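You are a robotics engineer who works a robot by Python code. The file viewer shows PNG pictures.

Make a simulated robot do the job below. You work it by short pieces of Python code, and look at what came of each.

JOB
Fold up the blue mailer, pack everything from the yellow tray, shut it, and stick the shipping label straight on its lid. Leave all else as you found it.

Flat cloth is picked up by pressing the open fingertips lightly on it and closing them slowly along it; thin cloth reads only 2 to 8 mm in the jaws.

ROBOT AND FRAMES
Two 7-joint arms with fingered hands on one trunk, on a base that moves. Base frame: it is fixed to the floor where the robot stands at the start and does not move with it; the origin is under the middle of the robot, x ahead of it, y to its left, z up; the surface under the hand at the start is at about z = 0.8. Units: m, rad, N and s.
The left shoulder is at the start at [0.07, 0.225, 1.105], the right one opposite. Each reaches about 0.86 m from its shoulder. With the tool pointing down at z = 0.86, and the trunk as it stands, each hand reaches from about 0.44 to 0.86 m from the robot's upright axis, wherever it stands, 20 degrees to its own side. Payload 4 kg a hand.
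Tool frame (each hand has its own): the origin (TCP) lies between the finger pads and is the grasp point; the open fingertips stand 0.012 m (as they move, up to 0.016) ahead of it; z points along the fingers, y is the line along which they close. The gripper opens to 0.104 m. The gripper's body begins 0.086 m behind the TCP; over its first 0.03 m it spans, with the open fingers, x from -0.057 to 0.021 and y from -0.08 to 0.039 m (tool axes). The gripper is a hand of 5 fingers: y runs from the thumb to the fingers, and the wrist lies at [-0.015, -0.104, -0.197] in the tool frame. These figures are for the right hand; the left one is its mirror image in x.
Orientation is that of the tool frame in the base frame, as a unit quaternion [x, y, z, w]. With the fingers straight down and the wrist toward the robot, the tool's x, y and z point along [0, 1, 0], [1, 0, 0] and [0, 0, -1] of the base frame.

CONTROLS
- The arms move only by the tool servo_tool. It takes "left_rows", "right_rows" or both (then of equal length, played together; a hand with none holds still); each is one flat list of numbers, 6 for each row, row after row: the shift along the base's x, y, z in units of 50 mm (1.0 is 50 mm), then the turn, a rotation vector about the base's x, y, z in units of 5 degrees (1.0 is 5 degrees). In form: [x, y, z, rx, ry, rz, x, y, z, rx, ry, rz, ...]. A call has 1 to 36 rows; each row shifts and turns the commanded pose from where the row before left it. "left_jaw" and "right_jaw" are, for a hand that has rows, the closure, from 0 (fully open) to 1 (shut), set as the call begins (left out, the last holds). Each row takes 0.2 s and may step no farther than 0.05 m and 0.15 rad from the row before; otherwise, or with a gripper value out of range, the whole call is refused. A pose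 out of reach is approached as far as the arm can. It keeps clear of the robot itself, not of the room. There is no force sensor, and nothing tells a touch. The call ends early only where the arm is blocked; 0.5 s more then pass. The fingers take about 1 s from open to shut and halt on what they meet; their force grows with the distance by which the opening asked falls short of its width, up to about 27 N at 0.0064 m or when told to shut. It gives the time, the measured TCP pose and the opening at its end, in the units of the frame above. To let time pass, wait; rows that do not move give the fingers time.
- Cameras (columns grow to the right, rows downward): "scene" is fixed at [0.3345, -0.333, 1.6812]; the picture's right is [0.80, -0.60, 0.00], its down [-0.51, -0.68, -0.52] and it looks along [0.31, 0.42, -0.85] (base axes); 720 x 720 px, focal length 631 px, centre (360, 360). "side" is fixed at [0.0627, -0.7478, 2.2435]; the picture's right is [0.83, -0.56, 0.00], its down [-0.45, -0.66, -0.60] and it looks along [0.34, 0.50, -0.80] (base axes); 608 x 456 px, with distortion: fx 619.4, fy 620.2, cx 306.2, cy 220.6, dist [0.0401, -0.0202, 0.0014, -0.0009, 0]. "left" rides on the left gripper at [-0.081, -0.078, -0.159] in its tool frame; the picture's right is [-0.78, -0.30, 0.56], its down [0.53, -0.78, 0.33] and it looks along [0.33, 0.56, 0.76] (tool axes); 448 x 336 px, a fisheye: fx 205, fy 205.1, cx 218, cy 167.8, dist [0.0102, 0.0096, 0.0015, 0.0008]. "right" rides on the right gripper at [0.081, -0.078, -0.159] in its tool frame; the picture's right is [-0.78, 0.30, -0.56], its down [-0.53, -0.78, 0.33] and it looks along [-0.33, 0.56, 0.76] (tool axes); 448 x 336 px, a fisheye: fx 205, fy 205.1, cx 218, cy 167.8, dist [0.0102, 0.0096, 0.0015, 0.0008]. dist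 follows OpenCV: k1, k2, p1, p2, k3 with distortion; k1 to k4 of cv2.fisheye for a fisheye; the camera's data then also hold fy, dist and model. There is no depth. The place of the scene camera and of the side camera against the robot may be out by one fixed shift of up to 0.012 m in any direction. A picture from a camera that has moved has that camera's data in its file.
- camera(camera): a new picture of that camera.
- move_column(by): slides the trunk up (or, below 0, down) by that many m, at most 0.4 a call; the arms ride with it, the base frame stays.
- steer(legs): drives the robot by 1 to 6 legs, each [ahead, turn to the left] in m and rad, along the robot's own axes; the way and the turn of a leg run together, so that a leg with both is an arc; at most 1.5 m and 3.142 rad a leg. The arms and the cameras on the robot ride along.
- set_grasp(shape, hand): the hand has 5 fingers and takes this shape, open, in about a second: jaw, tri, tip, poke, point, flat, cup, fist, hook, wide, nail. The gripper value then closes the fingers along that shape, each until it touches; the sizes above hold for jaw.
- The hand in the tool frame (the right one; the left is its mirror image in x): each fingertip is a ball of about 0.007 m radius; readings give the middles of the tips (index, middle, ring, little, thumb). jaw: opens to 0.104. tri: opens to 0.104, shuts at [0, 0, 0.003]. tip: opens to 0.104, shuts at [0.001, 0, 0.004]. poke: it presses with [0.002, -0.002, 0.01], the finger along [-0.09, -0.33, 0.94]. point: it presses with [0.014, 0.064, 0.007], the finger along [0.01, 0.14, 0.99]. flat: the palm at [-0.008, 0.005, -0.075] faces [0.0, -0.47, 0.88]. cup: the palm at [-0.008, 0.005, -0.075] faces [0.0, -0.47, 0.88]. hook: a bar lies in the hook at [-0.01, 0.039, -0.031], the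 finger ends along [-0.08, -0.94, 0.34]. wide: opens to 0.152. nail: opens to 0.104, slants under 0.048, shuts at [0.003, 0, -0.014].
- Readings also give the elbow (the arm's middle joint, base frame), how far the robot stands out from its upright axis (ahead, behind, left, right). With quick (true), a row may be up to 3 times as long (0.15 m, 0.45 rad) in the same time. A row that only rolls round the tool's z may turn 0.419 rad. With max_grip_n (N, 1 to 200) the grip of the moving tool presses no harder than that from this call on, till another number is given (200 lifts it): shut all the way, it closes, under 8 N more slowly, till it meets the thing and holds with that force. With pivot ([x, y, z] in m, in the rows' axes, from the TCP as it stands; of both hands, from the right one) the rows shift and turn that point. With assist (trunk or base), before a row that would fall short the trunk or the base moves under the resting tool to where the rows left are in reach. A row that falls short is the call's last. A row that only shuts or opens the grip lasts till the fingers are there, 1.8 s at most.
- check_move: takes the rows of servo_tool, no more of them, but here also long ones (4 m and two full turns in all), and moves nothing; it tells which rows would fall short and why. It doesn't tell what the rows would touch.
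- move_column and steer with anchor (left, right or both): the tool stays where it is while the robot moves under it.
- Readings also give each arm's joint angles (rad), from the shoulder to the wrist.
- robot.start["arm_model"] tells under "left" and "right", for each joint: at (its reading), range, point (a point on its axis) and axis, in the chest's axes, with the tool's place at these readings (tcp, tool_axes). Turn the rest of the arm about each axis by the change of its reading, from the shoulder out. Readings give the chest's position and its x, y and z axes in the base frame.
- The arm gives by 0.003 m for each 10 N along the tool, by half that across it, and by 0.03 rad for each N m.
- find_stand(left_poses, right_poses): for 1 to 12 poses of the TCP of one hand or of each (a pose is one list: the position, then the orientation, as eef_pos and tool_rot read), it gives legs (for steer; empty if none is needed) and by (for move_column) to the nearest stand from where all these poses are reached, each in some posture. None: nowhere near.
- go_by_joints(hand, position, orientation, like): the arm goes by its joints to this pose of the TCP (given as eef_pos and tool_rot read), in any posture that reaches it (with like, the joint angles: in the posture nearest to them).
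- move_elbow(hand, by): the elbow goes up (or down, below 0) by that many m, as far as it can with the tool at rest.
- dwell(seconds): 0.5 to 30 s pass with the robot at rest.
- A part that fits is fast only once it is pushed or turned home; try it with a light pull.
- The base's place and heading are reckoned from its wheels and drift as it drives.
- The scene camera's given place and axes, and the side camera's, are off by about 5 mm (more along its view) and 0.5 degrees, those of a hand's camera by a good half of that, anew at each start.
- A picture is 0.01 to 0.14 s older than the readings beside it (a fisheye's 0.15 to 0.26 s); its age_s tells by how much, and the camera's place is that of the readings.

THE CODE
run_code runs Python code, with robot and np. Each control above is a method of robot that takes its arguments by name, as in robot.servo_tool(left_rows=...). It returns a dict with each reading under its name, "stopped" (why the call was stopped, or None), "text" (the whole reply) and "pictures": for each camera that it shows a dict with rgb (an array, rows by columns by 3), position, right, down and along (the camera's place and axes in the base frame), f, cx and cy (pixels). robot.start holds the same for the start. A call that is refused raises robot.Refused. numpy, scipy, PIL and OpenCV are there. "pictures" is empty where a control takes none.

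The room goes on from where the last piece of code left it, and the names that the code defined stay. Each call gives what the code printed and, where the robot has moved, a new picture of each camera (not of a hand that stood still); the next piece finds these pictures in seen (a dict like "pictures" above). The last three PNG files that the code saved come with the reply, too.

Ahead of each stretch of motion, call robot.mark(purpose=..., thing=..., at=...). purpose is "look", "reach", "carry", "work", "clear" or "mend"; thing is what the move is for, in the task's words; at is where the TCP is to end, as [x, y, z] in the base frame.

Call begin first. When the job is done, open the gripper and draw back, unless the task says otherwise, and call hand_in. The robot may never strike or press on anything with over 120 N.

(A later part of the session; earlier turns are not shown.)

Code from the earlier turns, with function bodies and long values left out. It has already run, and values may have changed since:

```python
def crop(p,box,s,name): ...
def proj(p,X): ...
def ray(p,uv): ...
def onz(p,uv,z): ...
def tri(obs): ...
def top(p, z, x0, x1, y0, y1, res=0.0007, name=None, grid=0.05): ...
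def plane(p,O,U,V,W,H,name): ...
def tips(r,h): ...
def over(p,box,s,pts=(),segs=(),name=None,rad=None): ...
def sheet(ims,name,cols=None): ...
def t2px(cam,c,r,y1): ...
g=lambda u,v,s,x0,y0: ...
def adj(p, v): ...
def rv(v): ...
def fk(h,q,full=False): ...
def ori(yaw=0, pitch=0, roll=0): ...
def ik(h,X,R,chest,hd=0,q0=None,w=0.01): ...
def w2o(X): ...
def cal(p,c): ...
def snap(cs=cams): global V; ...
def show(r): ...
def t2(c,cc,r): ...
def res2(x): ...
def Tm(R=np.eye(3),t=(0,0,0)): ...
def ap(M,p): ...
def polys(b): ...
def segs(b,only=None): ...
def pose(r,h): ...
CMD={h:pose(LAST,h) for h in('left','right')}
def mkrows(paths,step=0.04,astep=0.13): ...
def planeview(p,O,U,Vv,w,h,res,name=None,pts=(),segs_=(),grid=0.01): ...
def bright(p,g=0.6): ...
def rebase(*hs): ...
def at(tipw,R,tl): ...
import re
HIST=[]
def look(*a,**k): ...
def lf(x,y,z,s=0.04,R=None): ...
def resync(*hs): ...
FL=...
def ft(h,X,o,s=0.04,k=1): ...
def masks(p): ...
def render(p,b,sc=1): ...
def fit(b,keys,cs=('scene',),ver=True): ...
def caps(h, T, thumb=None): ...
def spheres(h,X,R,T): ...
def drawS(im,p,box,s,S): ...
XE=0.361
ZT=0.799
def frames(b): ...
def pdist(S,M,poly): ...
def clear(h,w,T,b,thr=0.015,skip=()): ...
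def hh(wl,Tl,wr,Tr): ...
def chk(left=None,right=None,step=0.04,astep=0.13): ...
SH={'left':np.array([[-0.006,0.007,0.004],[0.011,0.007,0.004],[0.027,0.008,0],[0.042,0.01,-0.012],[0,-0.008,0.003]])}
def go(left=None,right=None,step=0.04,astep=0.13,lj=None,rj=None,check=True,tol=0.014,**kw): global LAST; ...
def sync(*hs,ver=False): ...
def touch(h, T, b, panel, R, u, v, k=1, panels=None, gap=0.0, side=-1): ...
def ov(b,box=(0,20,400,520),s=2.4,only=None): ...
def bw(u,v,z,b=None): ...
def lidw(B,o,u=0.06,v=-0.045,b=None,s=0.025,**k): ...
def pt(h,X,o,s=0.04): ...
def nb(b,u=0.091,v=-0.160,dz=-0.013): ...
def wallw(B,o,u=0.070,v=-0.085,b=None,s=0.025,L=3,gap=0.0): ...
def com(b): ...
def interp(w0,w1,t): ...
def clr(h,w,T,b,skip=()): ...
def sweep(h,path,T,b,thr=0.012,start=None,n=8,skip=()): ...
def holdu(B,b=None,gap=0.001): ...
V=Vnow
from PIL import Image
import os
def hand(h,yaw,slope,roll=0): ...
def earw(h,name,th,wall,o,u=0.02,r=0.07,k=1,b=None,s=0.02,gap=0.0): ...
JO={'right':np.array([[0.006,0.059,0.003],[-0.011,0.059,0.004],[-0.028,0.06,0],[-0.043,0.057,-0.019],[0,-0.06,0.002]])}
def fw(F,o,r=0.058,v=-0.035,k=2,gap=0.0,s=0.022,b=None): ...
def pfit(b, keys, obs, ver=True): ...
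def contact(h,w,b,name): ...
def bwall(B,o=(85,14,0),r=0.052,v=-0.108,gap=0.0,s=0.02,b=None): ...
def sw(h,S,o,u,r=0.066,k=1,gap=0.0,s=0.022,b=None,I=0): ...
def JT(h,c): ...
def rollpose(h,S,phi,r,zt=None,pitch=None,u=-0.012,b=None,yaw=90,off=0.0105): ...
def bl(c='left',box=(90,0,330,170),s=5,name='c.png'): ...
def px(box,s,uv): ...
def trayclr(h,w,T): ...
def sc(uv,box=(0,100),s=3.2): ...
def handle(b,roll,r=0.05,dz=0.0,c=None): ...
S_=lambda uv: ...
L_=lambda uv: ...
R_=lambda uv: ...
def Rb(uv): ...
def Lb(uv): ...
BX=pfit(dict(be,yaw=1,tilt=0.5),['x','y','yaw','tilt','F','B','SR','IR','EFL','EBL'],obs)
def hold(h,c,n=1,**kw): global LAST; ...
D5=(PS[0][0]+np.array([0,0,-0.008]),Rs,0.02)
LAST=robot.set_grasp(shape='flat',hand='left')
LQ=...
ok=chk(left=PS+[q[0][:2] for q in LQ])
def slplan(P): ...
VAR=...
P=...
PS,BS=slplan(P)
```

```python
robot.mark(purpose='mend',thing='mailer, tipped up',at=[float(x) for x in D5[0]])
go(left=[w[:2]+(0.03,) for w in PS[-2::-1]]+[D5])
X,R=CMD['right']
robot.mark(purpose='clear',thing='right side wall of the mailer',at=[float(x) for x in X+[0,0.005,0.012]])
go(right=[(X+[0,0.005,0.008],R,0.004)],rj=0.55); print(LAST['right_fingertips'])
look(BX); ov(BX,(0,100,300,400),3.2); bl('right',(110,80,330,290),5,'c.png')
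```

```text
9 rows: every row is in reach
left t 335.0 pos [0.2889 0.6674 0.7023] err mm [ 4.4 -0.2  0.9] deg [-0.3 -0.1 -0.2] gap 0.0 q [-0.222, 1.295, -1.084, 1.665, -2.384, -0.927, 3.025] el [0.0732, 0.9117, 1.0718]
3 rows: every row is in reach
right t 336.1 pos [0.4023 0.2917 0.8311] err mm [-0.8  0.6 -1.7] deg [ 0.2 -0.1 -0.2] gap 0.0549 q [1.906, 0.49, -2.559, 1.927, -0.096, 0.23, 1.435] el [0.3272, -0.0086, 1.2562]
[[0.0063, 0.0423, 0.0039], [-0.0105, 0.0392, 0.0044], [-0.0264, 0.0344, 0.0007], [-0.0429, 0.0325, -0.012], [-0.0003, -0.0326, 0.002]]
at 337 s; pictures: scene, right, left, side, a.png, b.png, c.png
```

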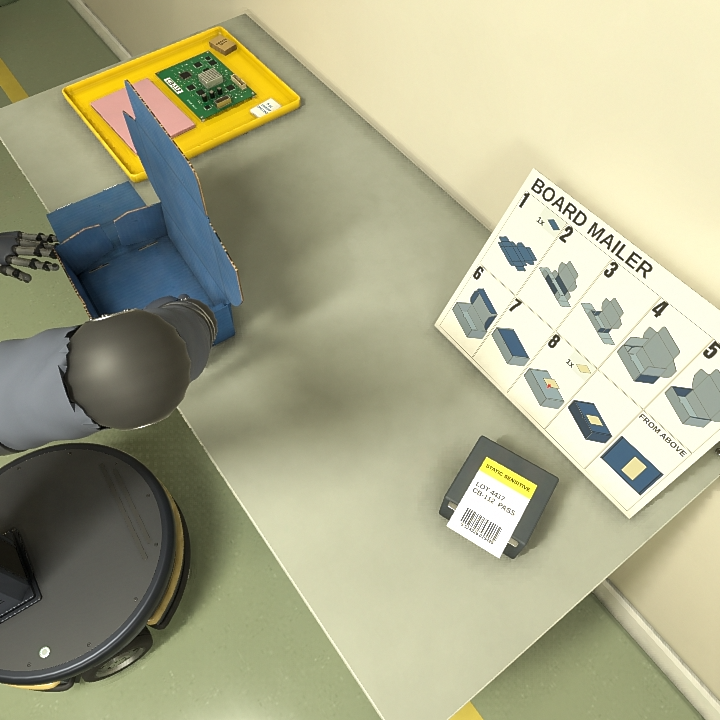

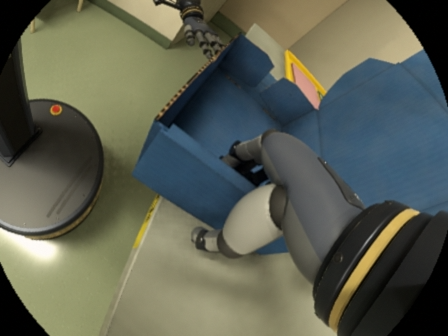

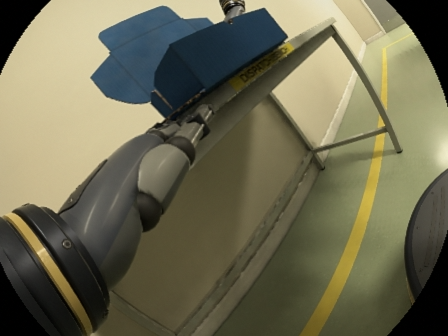

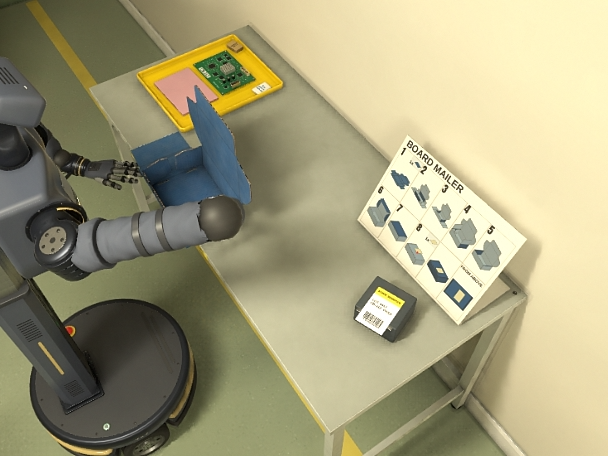

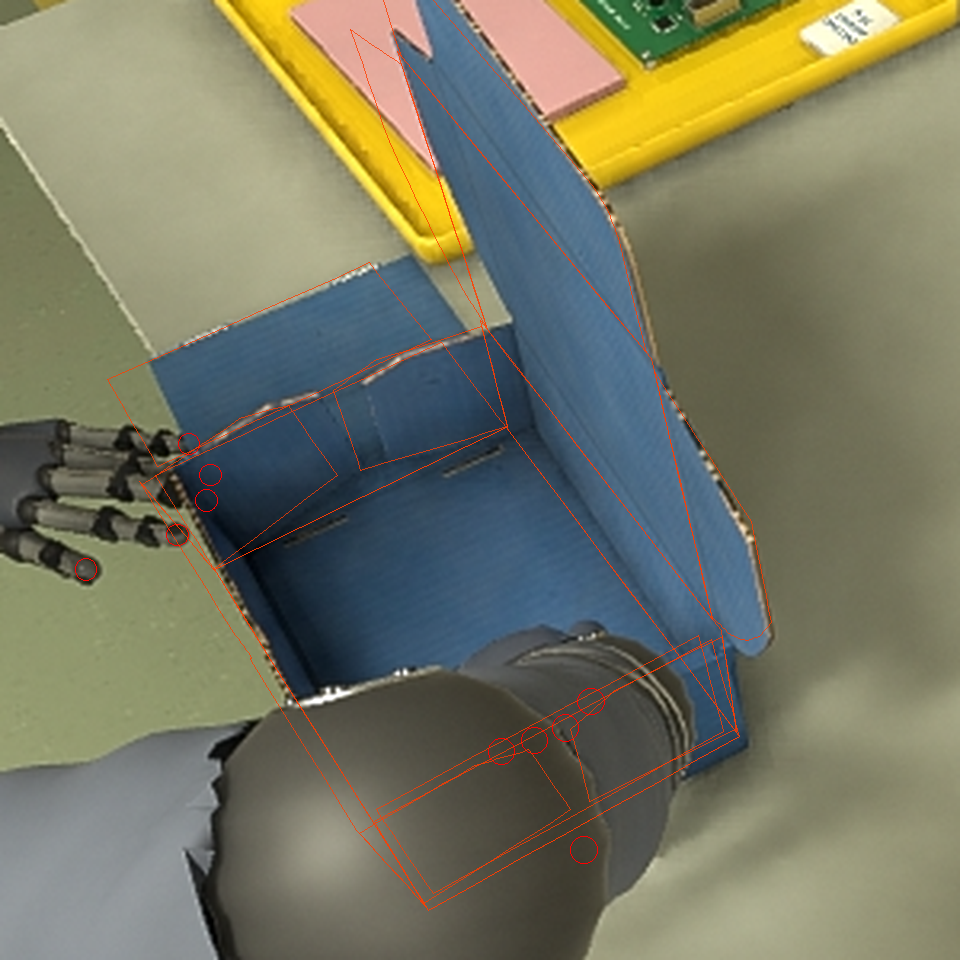

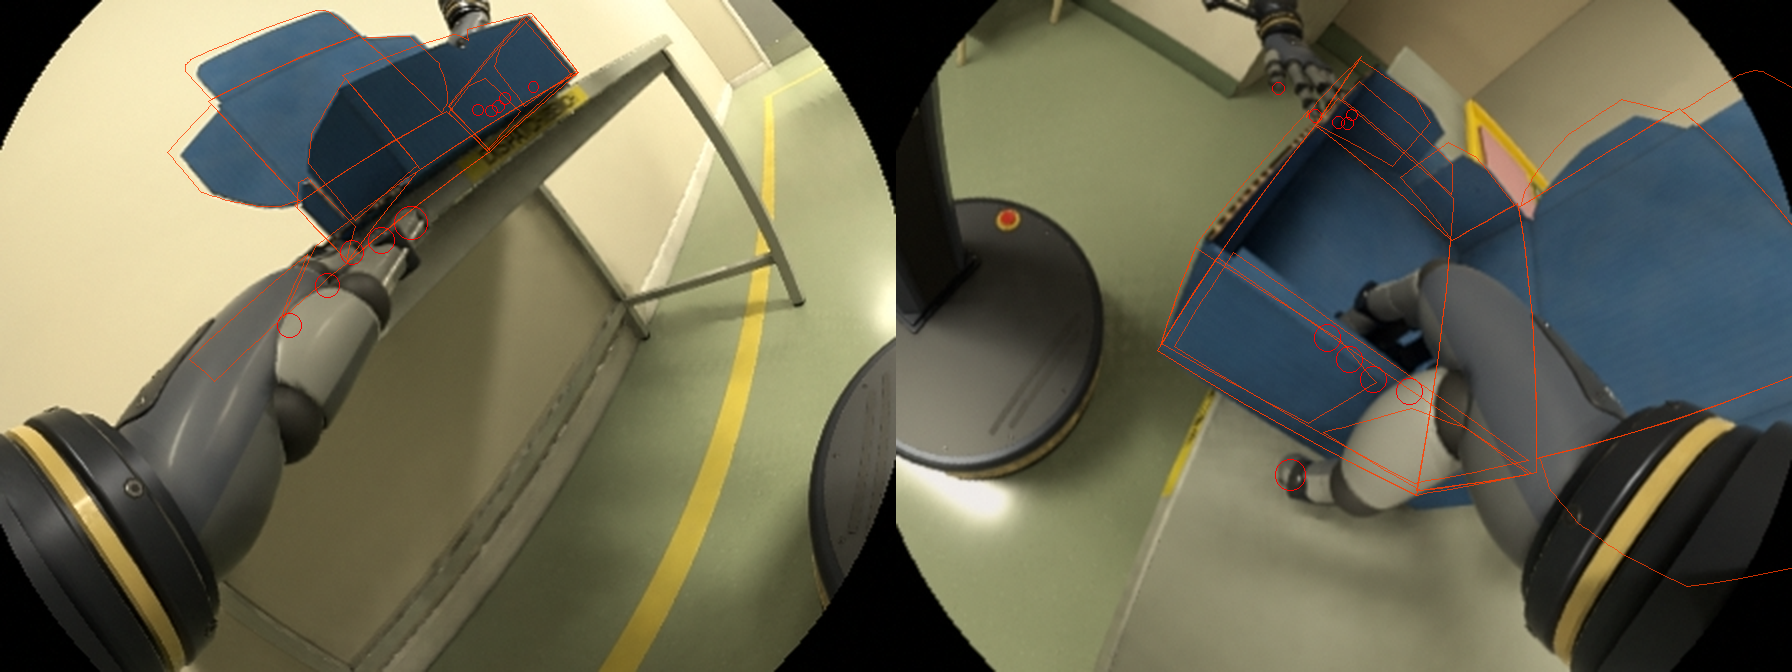

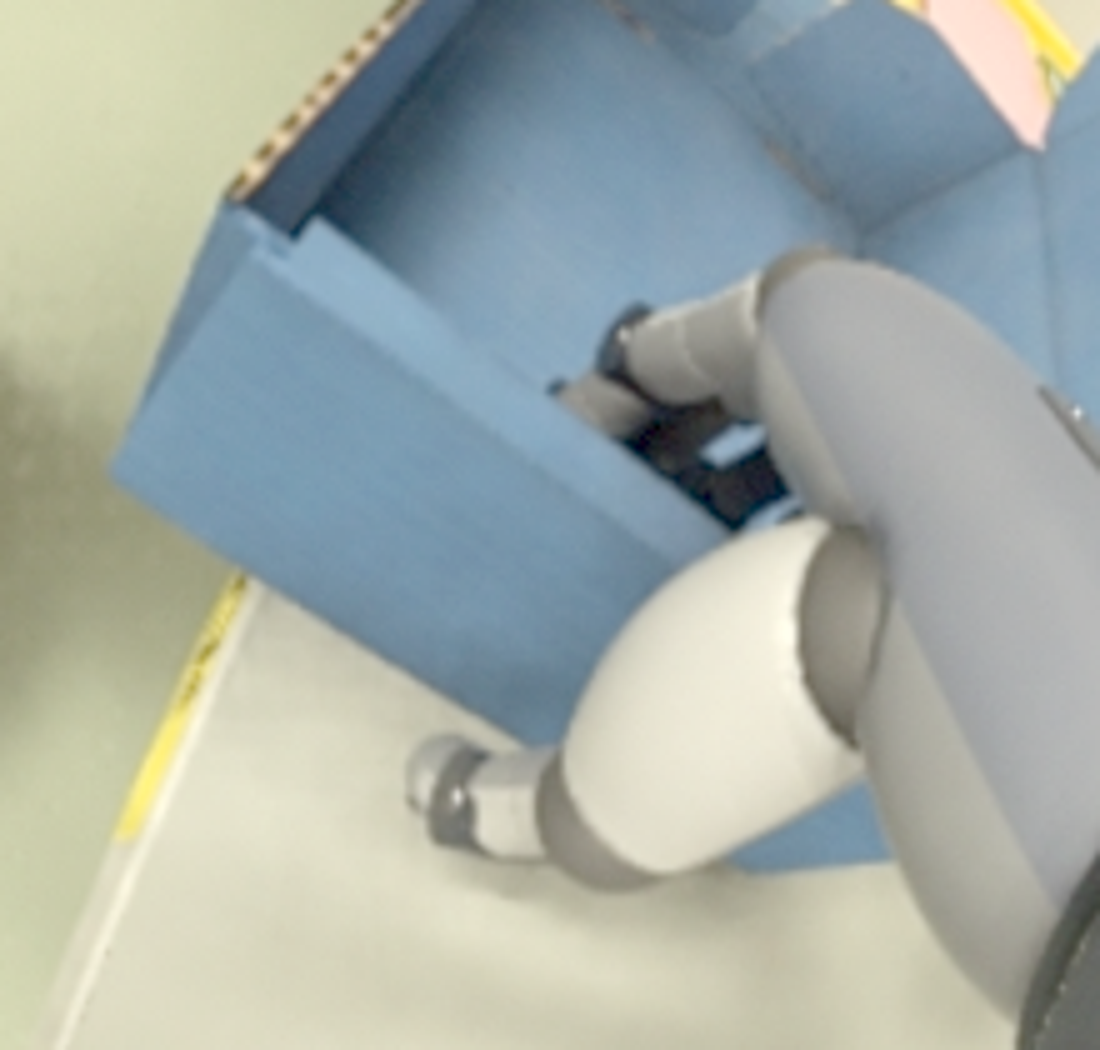

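```python
obs=[('scene','floor',(0.0896,-0.1345),sc((748,745))),('scene','IL',(0.0835,0.082),sc((415,257))),('scene','IL',(-0.0835,0.082),sc((152,360))),('scene','B',(0.0833,0.1315),sc((513,324))),('scene','F',(-0.082,0.1315),sc((168,470))),
('scene','EBL',(0.064,0.085),sc((364,382))),('scene','EBL',(0.003,0.085),sc((386,458))),('scene','EFL',(-0.064,0.085),sc((318,394))),
('right','floor',(-0.0896,-0.1345),px((110,80),5,(108,468))),('right','F',(-0.082,-0.1315),px((110,80),5,(230,195))),('right','floor',(0.0896,0.1315),px((110,80),5,(862,240)))]
BX=pfit(BX,['x','y','yaw','F','B','EFL','EBL'],obs)
X,R=CMD['right']
H1=(X+[0,0.008,0.072],R,0.03)
Rh=ori(72,0); Hc=bw(0.008,-0.03,0.8035)
H2=(Hc+[0,-0.03,0.10],Rh,0.04); H3=(Hc+[0,0,0.03],Rh,0.035)
sweep('right',[H1,H2,H3],JT('right',0.55),BX,thr=0.02); sweep('right',[H3,(Hc,Rh)],SH['right'],BX,thr=0.025,start=H2)
robot.mark(purpose='reach',thing='floor of the mailer, to hold it down',at=[float(x) for x in Hc])
go(right=[H1]); V1={c:cal(robot.camera(camera=c)['pictures'][c],c) for c in('right',)}
go(right=[H2,H3],rj=1.0)
look(BX); ov(BX,(0,100,300,400),3.2); V['r1']=V1['right']; bl('r1',(110,100,330,310),5,'c.png')
```

```text
{'x': 0.4226, 'y': 0.4222, 'yaw': -3.1921, 'F': 84.9758, 'B': 85.633, 'EFL': 78.1038, 'EBL': 80.0315} [-0.2  0.6 -0.4 -1.  -0.8 -0.1 -0.4 -1.6  0.5 -1.9 -0.5 -0.6  1.1  0.4  0.3 -0.3  0.3 -0.1 -1.4  1.  -0.4 -0.2]
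r 0 [0.403 0.299 0.905] EFR:th 17o@0.6 | SR:th 12o@0.9 | IR:th 18i@0.9
r 1 [0.429 0.362 0.904] EFR:th 18i@0.4 | SR:th 5i@0.4 | IR:th 5i@0.4
r 2 [0.429 0.392 0.834] floor:th 20i@1.0
r 0 [0.429 0.392 0.834] floor:th 19i@1.0 | L:palm 24i@0.1 | table:th 22@1.0
r 1 [0.429 0.392 0.804] floor:th -9o@1.0 | B:palm 23i@1.0 | L:palm 24i@0.8 | table:th -8@1.0
3 rows: every row is in reach
right t 338.0 pos [0.4042 0.2989 0.9035] err mm [ 1.1 -0.2 -1.3] deg [ 0.2  0.  -0.2] gap 0.0459 q [2.119, 0.483, -2.567, 2.011, -0.094, 0.302, 1.574] el [0.3067, -0.0014, 1.3146]
6 rows: every row is in reach
right t 339.8 pos [0.4275 0.3898 0.834 ] err mm [-1.4 -2.   0.5] deg [ 0.2 -0.  -0.2] gap 0.0 q [1.934, 0.136, -2.52, 1.883, 0.11, -0.098, 1.78] el [0.364, 0.1016, 1.2784]
at 340 s; pictures: scene, right, side, a.png, b.png, c.png
```

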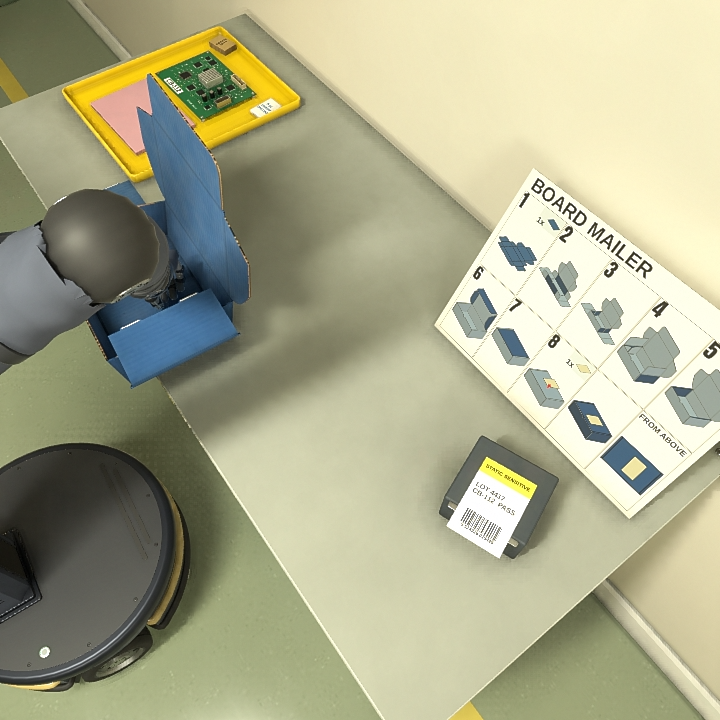

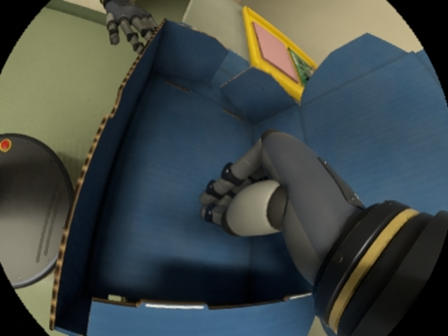

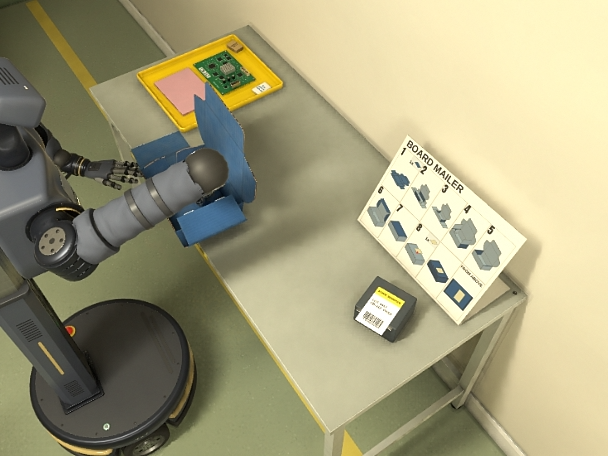

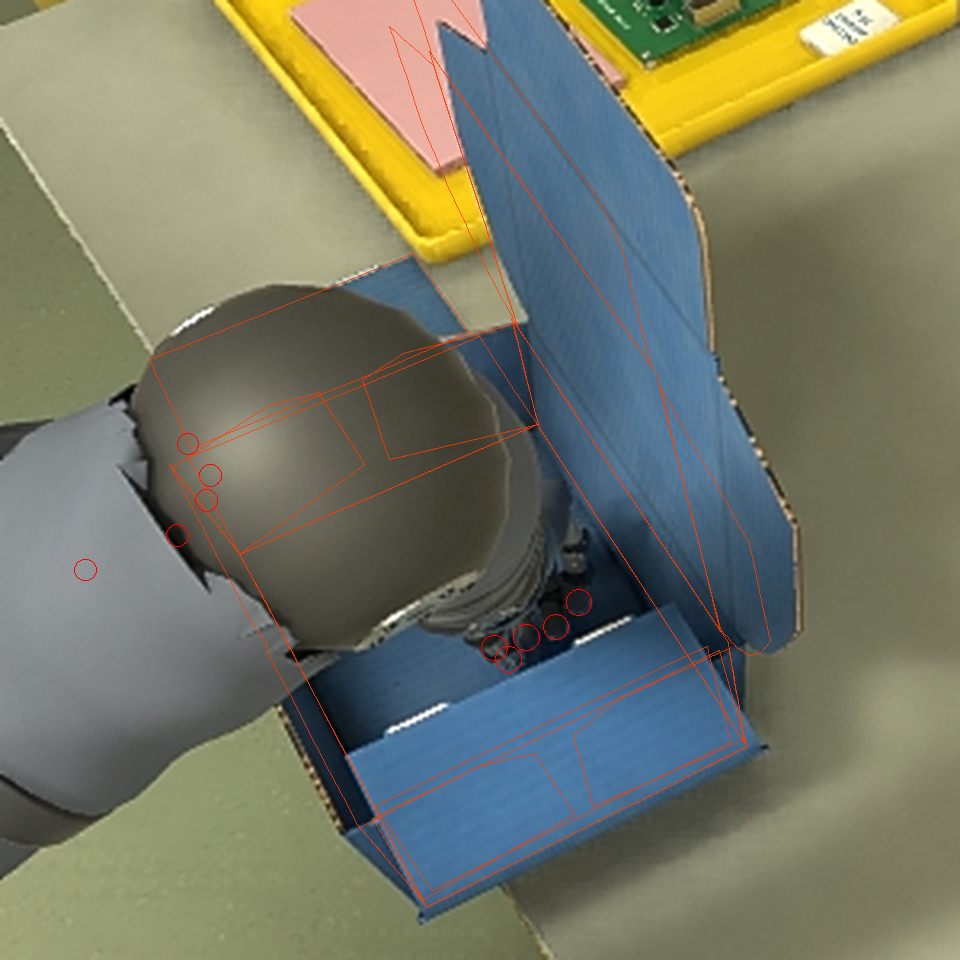

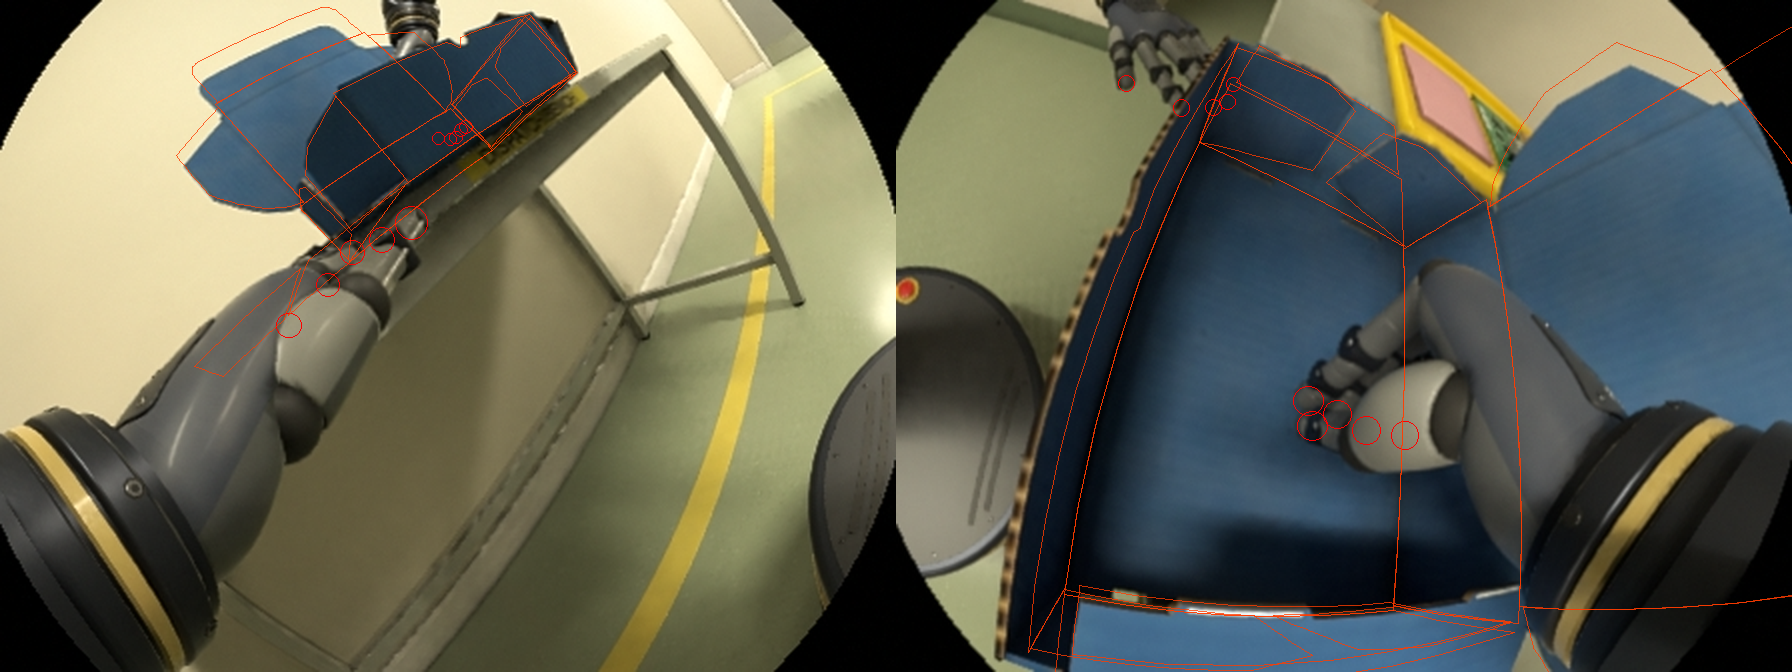

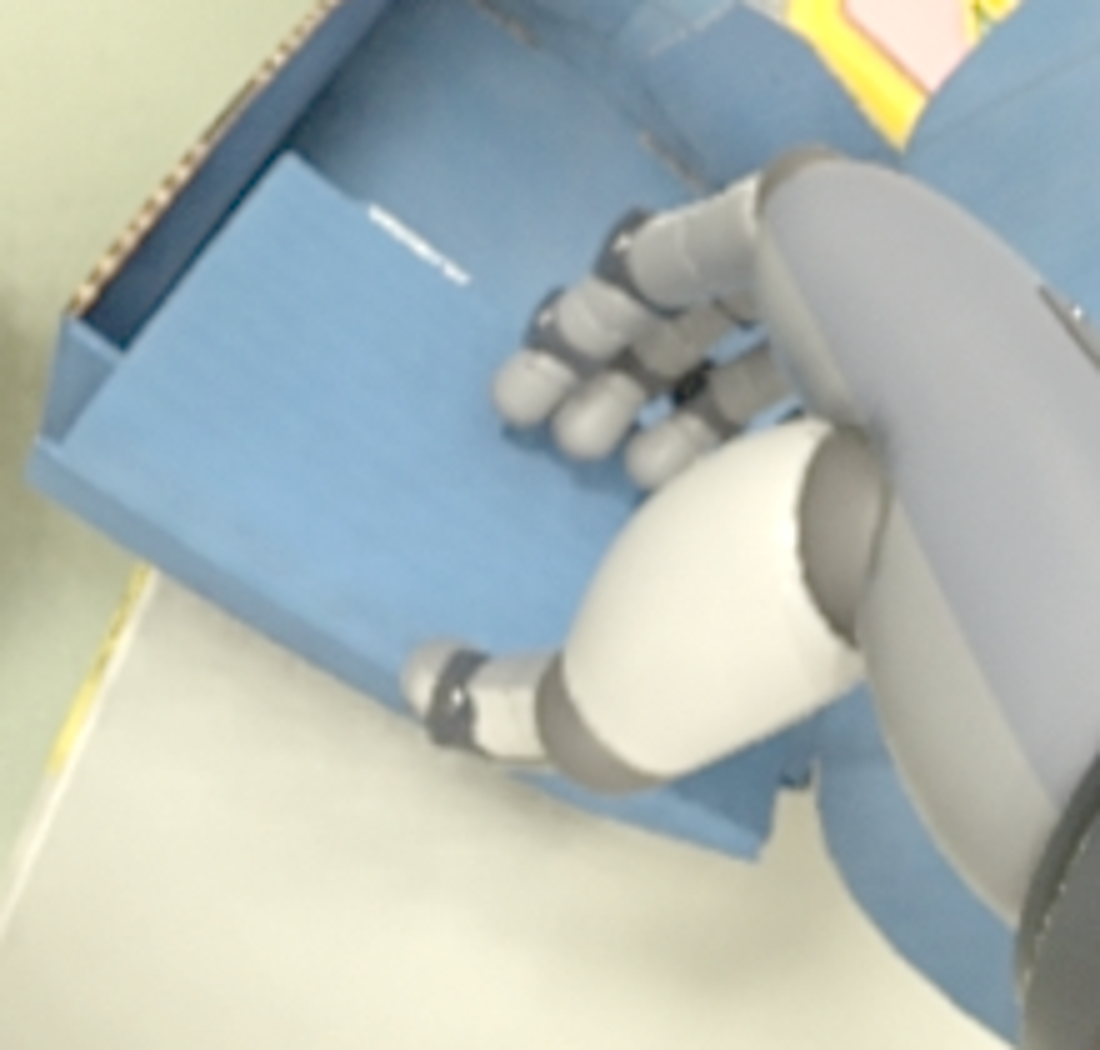

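```python
print(len(HIST))
for i,(r,v) in enumerate(HIST[-14:]):
    print(len(HIST)-14+i,r.get('time_s'),[l for l in r['text'].split('\n') if not re.match(r'(left_|right_|time_s|chest|stands|robot x|trunk|right joints|left joints)',l)], [k for k in r.keys() if not re.match(r'(left_|right_)',k)] if i==0 else '')
def blv(p,box,s):
    x0,y0,x1,y1=box; return Image.fromarray(np.clip((p['rgb'][y0:y1,x0:x1]/255.)**0.5*300,0,255).astype('uint8')).resize((int((x1-x0)*s),int((y1-y0)*s)),Image.BICUBIC)
```

```text
75
61 272.1 [] ['stopped', 'text', 'time_s', 'trunk travel left (down, up)', 'robot x, y, heading', 'stands out', 'chest position', 'chest axes', 'pictures']
62 282.7 [] 
63 288.4 [] 
64 293.7 [] 
65 300.8 [] 
66 307.7 [] 
67 315.5 [] 
68 318.0 [] 
69 319.8 [] 
70 321.8 [] 
71 328.2 [] 
72 332.7 [] 
73 336.1 [] 
74 339.8 [] 
at 340 s; pictures: none, as the robot has not moved
```

```python
sheet([blv(HIST[i][1]['right'],(140,95,220,155),9) for i in(68,69,70,73)],'a.png',2)
sheet([blv(HIST[i][1]['left'],(355,95,445,215),6) for i in(68,69,70)],'b.png',3)
sheet([blv(V['left'],(225,0,305,50),10),blv(V['right'],(40,270,180,336),6)],'c.png',1)
```

```text
at 340 s; pictures: a.png, b.png, c.png
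```

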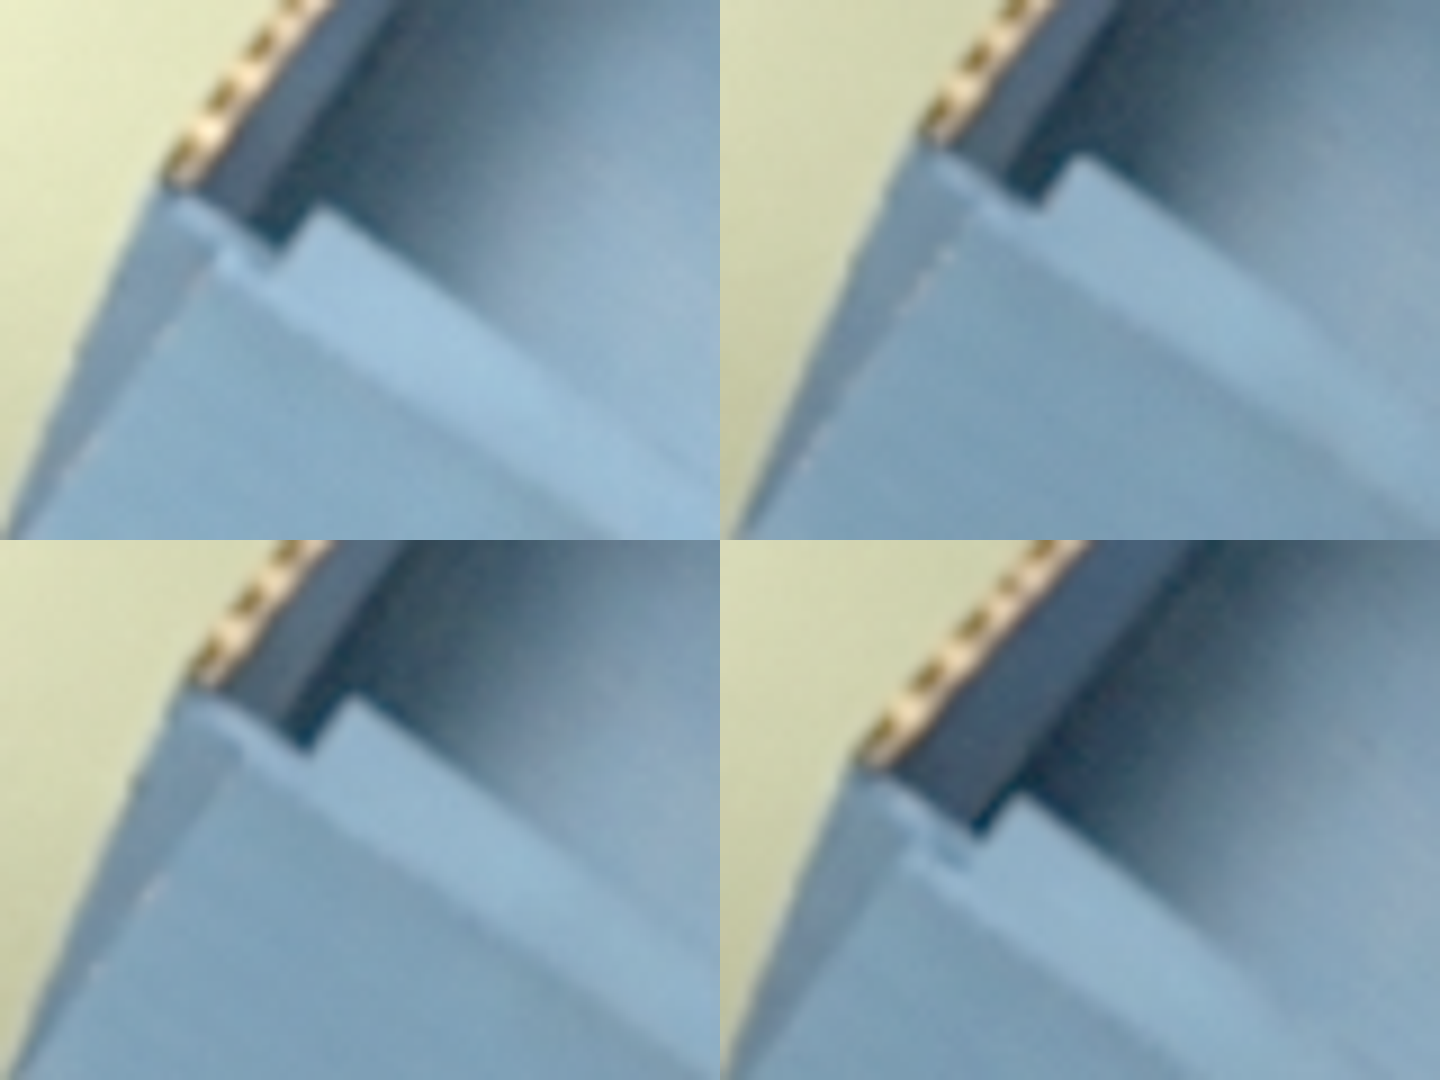

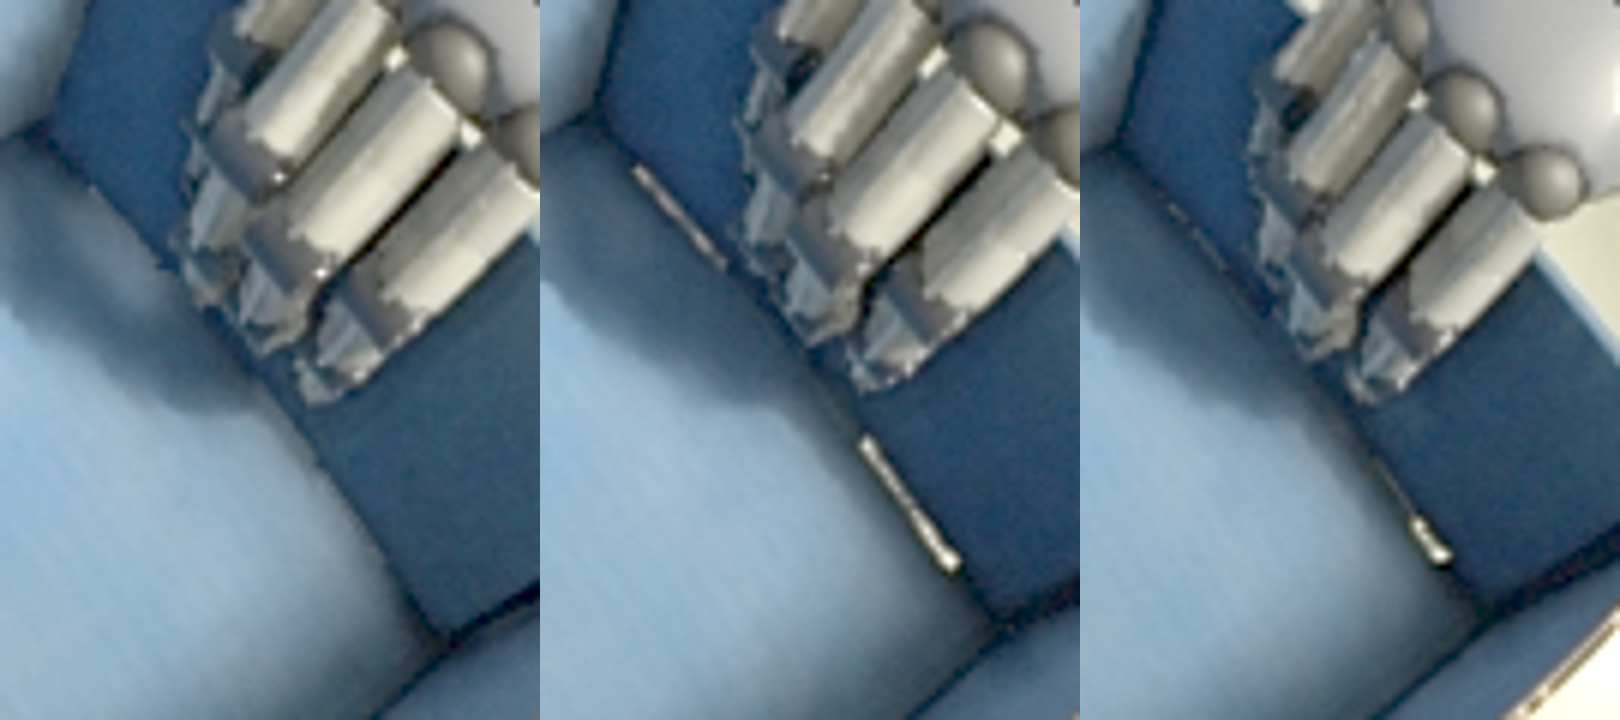

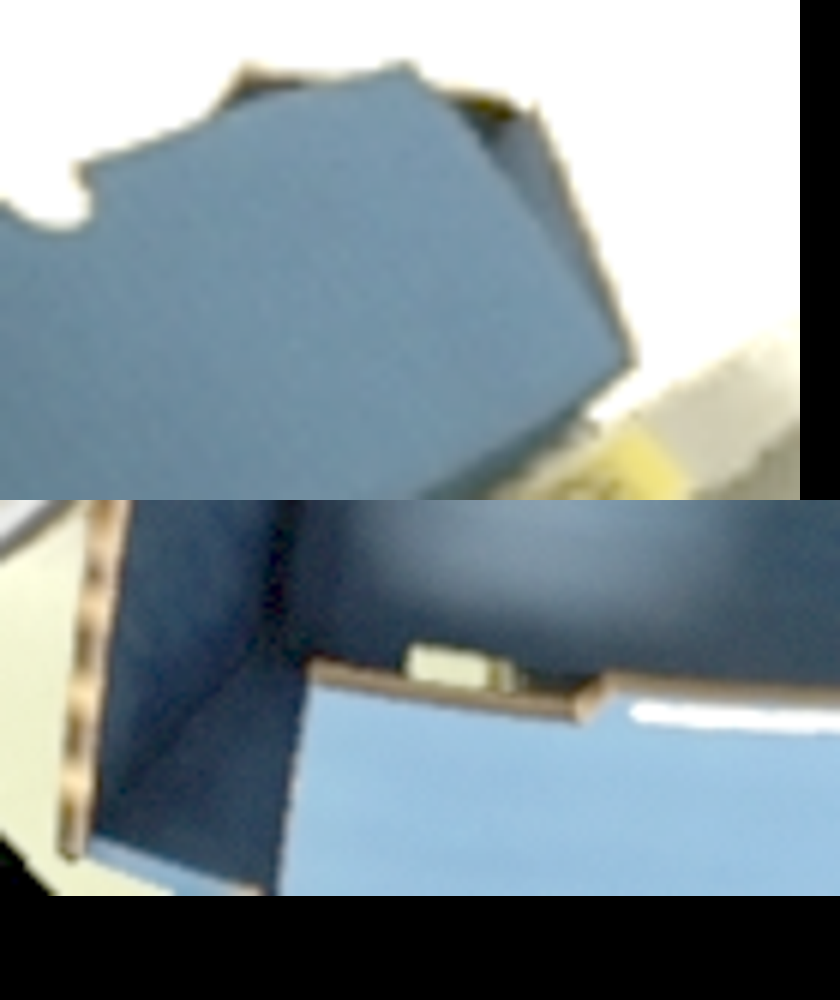

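```python
BX.update(SR=60,IR=105,F=79,B=80,EFR=82,EBR=82)
Hd=Hc+[-0.017,0,0]
robot.mark(purpose='work',thing='floor of the mailer, held down',at=[float(x) for x in Hd])
go(right=[(Hc,Rh,0.012),(Hd,Rh,0.006)],tol=0.018)
BX['x']-=0.015
look(BX); ov(BX,(0,100,300,400),3.2); os.remove('c.png')
```

```text
6 rows: every row is in reach
right t 341.6 pos [0.4226 0.3931 0.8128] err mm [10.7  1.3  9.3] deg [ 0.9 -1.1 -0.3] gap 0.0 q [1.862, 0.15, -2.505, 1.881, 0.093, -0.166, 1.744] el [0.3675, 0.1006, 1.2551]
at 342 s; pictures: scene, right, side, a.png, b.png
```

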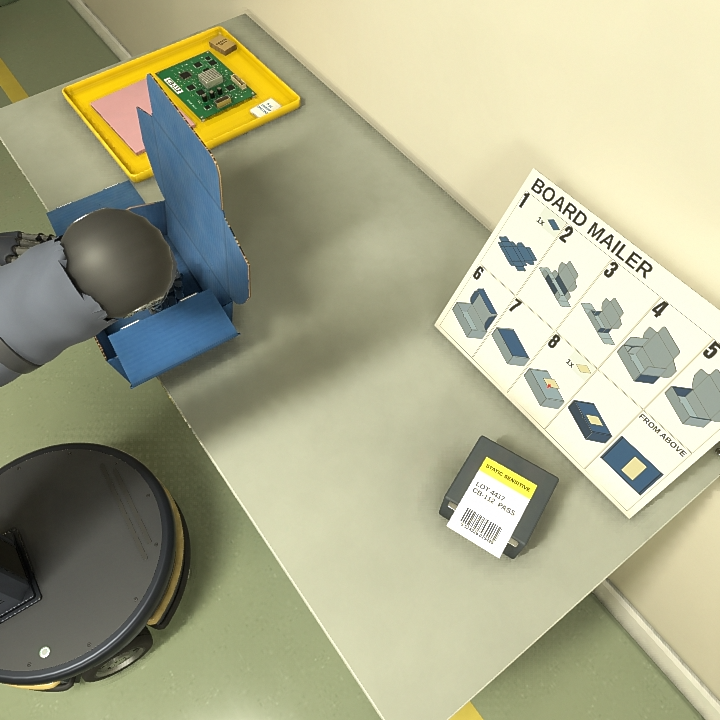

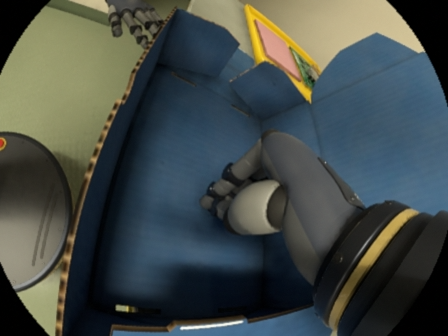

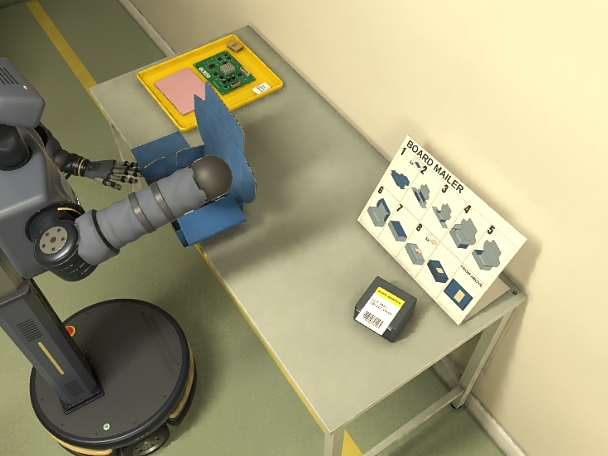

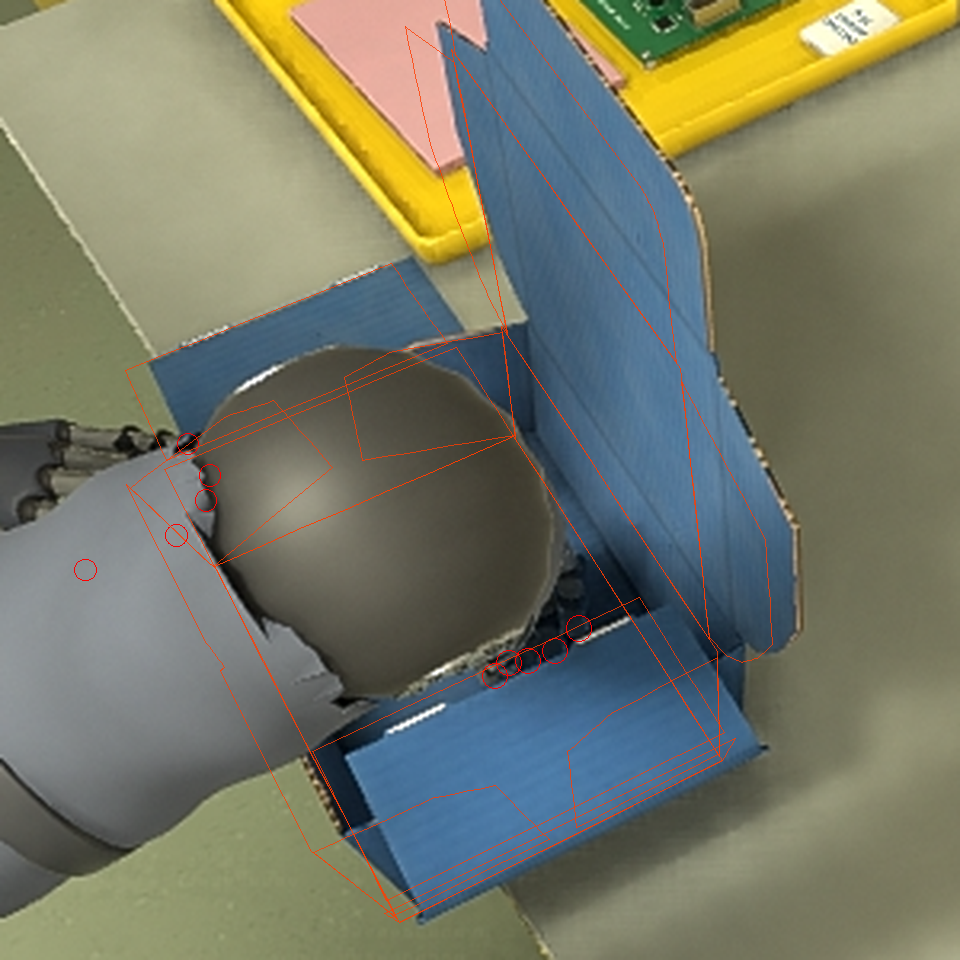

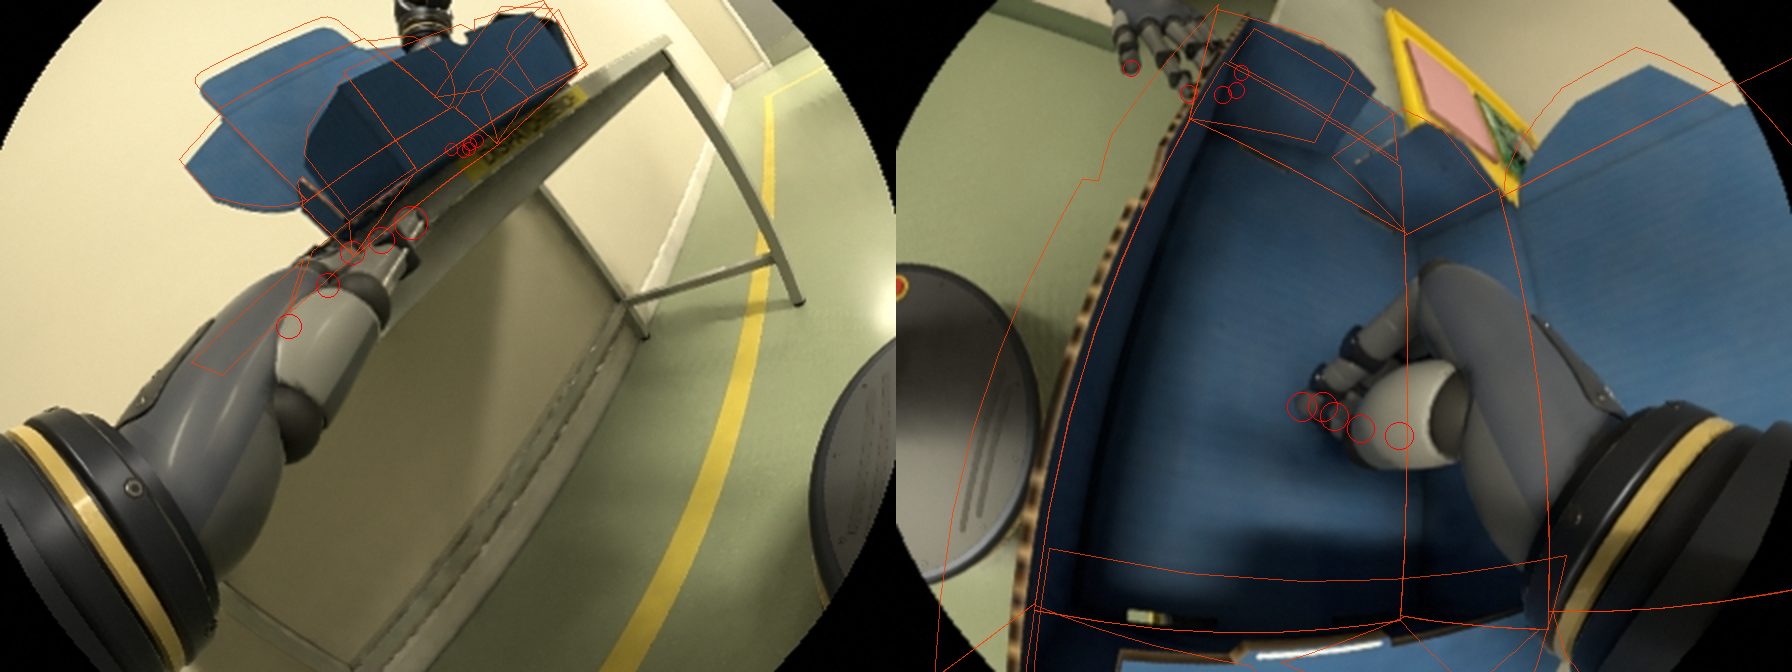

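```python
BX['x']+=0.015
obs=[('scene','IL',(-0.0835,0.082),sc((150,360))),('scene','IL',(0.0835,0.082),sc((413,257))),('scene','B',(0.0833,0.1315),sc((527,321))),('scene','F',(-0.082,-0.1315),sc((343,835))),('scene','IR',(-0.0835,-0.082),sc((347,757))),('scene','IR',(0.0835,-0.082),sc((673,603))),('scene','SR',(-0.0896,-0.0845),sc((420,921))),('scene','SR',(0.0896,-0.0845),sc((768,748))),
('right','floor',(0.0896,0.1315),Rb((1418,243))),('right','F',(-0.082,0.1315),Rb((1245,15))),('right','IR',(-0.0835,-0.082),Rb((1118,650)))]
BX=pfit(BX,['x','y','yaw','F','B','SR','IR'],obs)
for yaw,roll in((30,-3),(35,-3),(40,-3),(35,3)):
    for u in(-0.083,):
        w,b=sw('left',0,(-yaw+3,-6,roll),u,r=0.06); c=clr('left',w,FL['left'],b)
        print(yaw,roll,contact('left',w,b,'SL'),{k:(round(v[0]*1e3,1),v[1]) for k,v in c.items() if v[0]<0.015},np.round(w[0]+FL['left']@w[1].T,3).tolist())
print(np.round(tips(LAST,'left'),3))
over(V['left'],(140,60,300,160),7,tips(LAST,'left'),segs(BX,['SL','IL','floor'])+[((XE,0.2,ZT),(XE,0.5,ZT)),((XE,0.5,ZT),(XE,0.6,ZT)),((XE,0.6,ZT),(XE,0.7,ZT))],'a.png',rad=0.007); bl('left',(140,60,300,160),7,'b.png')
```

```text
{'x': 0.4203, 'y': 0.4208, 'yaw': -3.4051, 'F': 80.6378, 'B': 79.4368, 'SR': 52.53, 'IR': 104.9334} [-0.5  0.5  0.1 -0.2 -0.3 -1.1 -0.7  0.2 -0.3 -0.7  0.3 -0.5  0.5  0.6  0.5  0.4 -0.7  0.6  0.2  1.1 -0.1 -0.1]
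30 -3 ('f1', array([-0.091,  0.064, -0.008])) {'SL': (np.float64(-0.3), 'f1'), 'IL': (np.float64(0.8), 'f2'), 'table': (np.float64(0.4), 'f2')} [[0.329, 0.605, 0.79], [0.349, 0.62, 0.792], [0.353, 0.643, 0.792], [0.342, 0.676, 0.79], [0.276, 0.604, 0.781]]
35 -3 ('f1', array([-0.091,  0.064, -0.008])) {'SL': (np.float64(-0.4), 'f1'), 'IL': (np.float64(0.5), 'f2'), 'table': (np.float64(-1.6), 'f2')} [[0.328, 0.607, 0.79], [0.349, 0.62, 0.792], [0.355, 0.642, 0.792], [0.346, 0.676, 0.79], [0.275, 0.61, 0.781]]
40 -3 ('f1', array([-0.09 ,  0.065, -0.008])) {'SL': (np.float64(-0.4), 'f1'), 'IL': (np.float64(0.2), 'f2'), 'table': (np.float64(-3.5), 'f2')} [[0.327, 0.609, 0.79], [0.349, 0.62, 0.792], [0.357, 0.642, 0.792], [0.351, 0.676, 0.79], [0.275, 0.617, 0.781]]
35 3 ('f1', array([-0.09 ,  0.065, -0.008])) {'SL': (np.float64(-0.4), 'f1'), 'IL': (np.float64(2.5), 'f2'), 'table': (np.float64(-1.8), 'f2')} [[0.327, 0.608, 0.793], [0.349, 0.62, 0.792], [0.355, 0.642, 0.79], [0.347, 0.676, 0.785], [0.275, 0.61, 0.786]]
[[0.317 0.617 0.78 ]
 [0.341 0.624 0.787]
 [0.35  0.645 0.783]
 [0.35  0.679 0.78 ]
 [0.265 0.63  0.773]]
at 342 s; pictures: a.png, b.png
```

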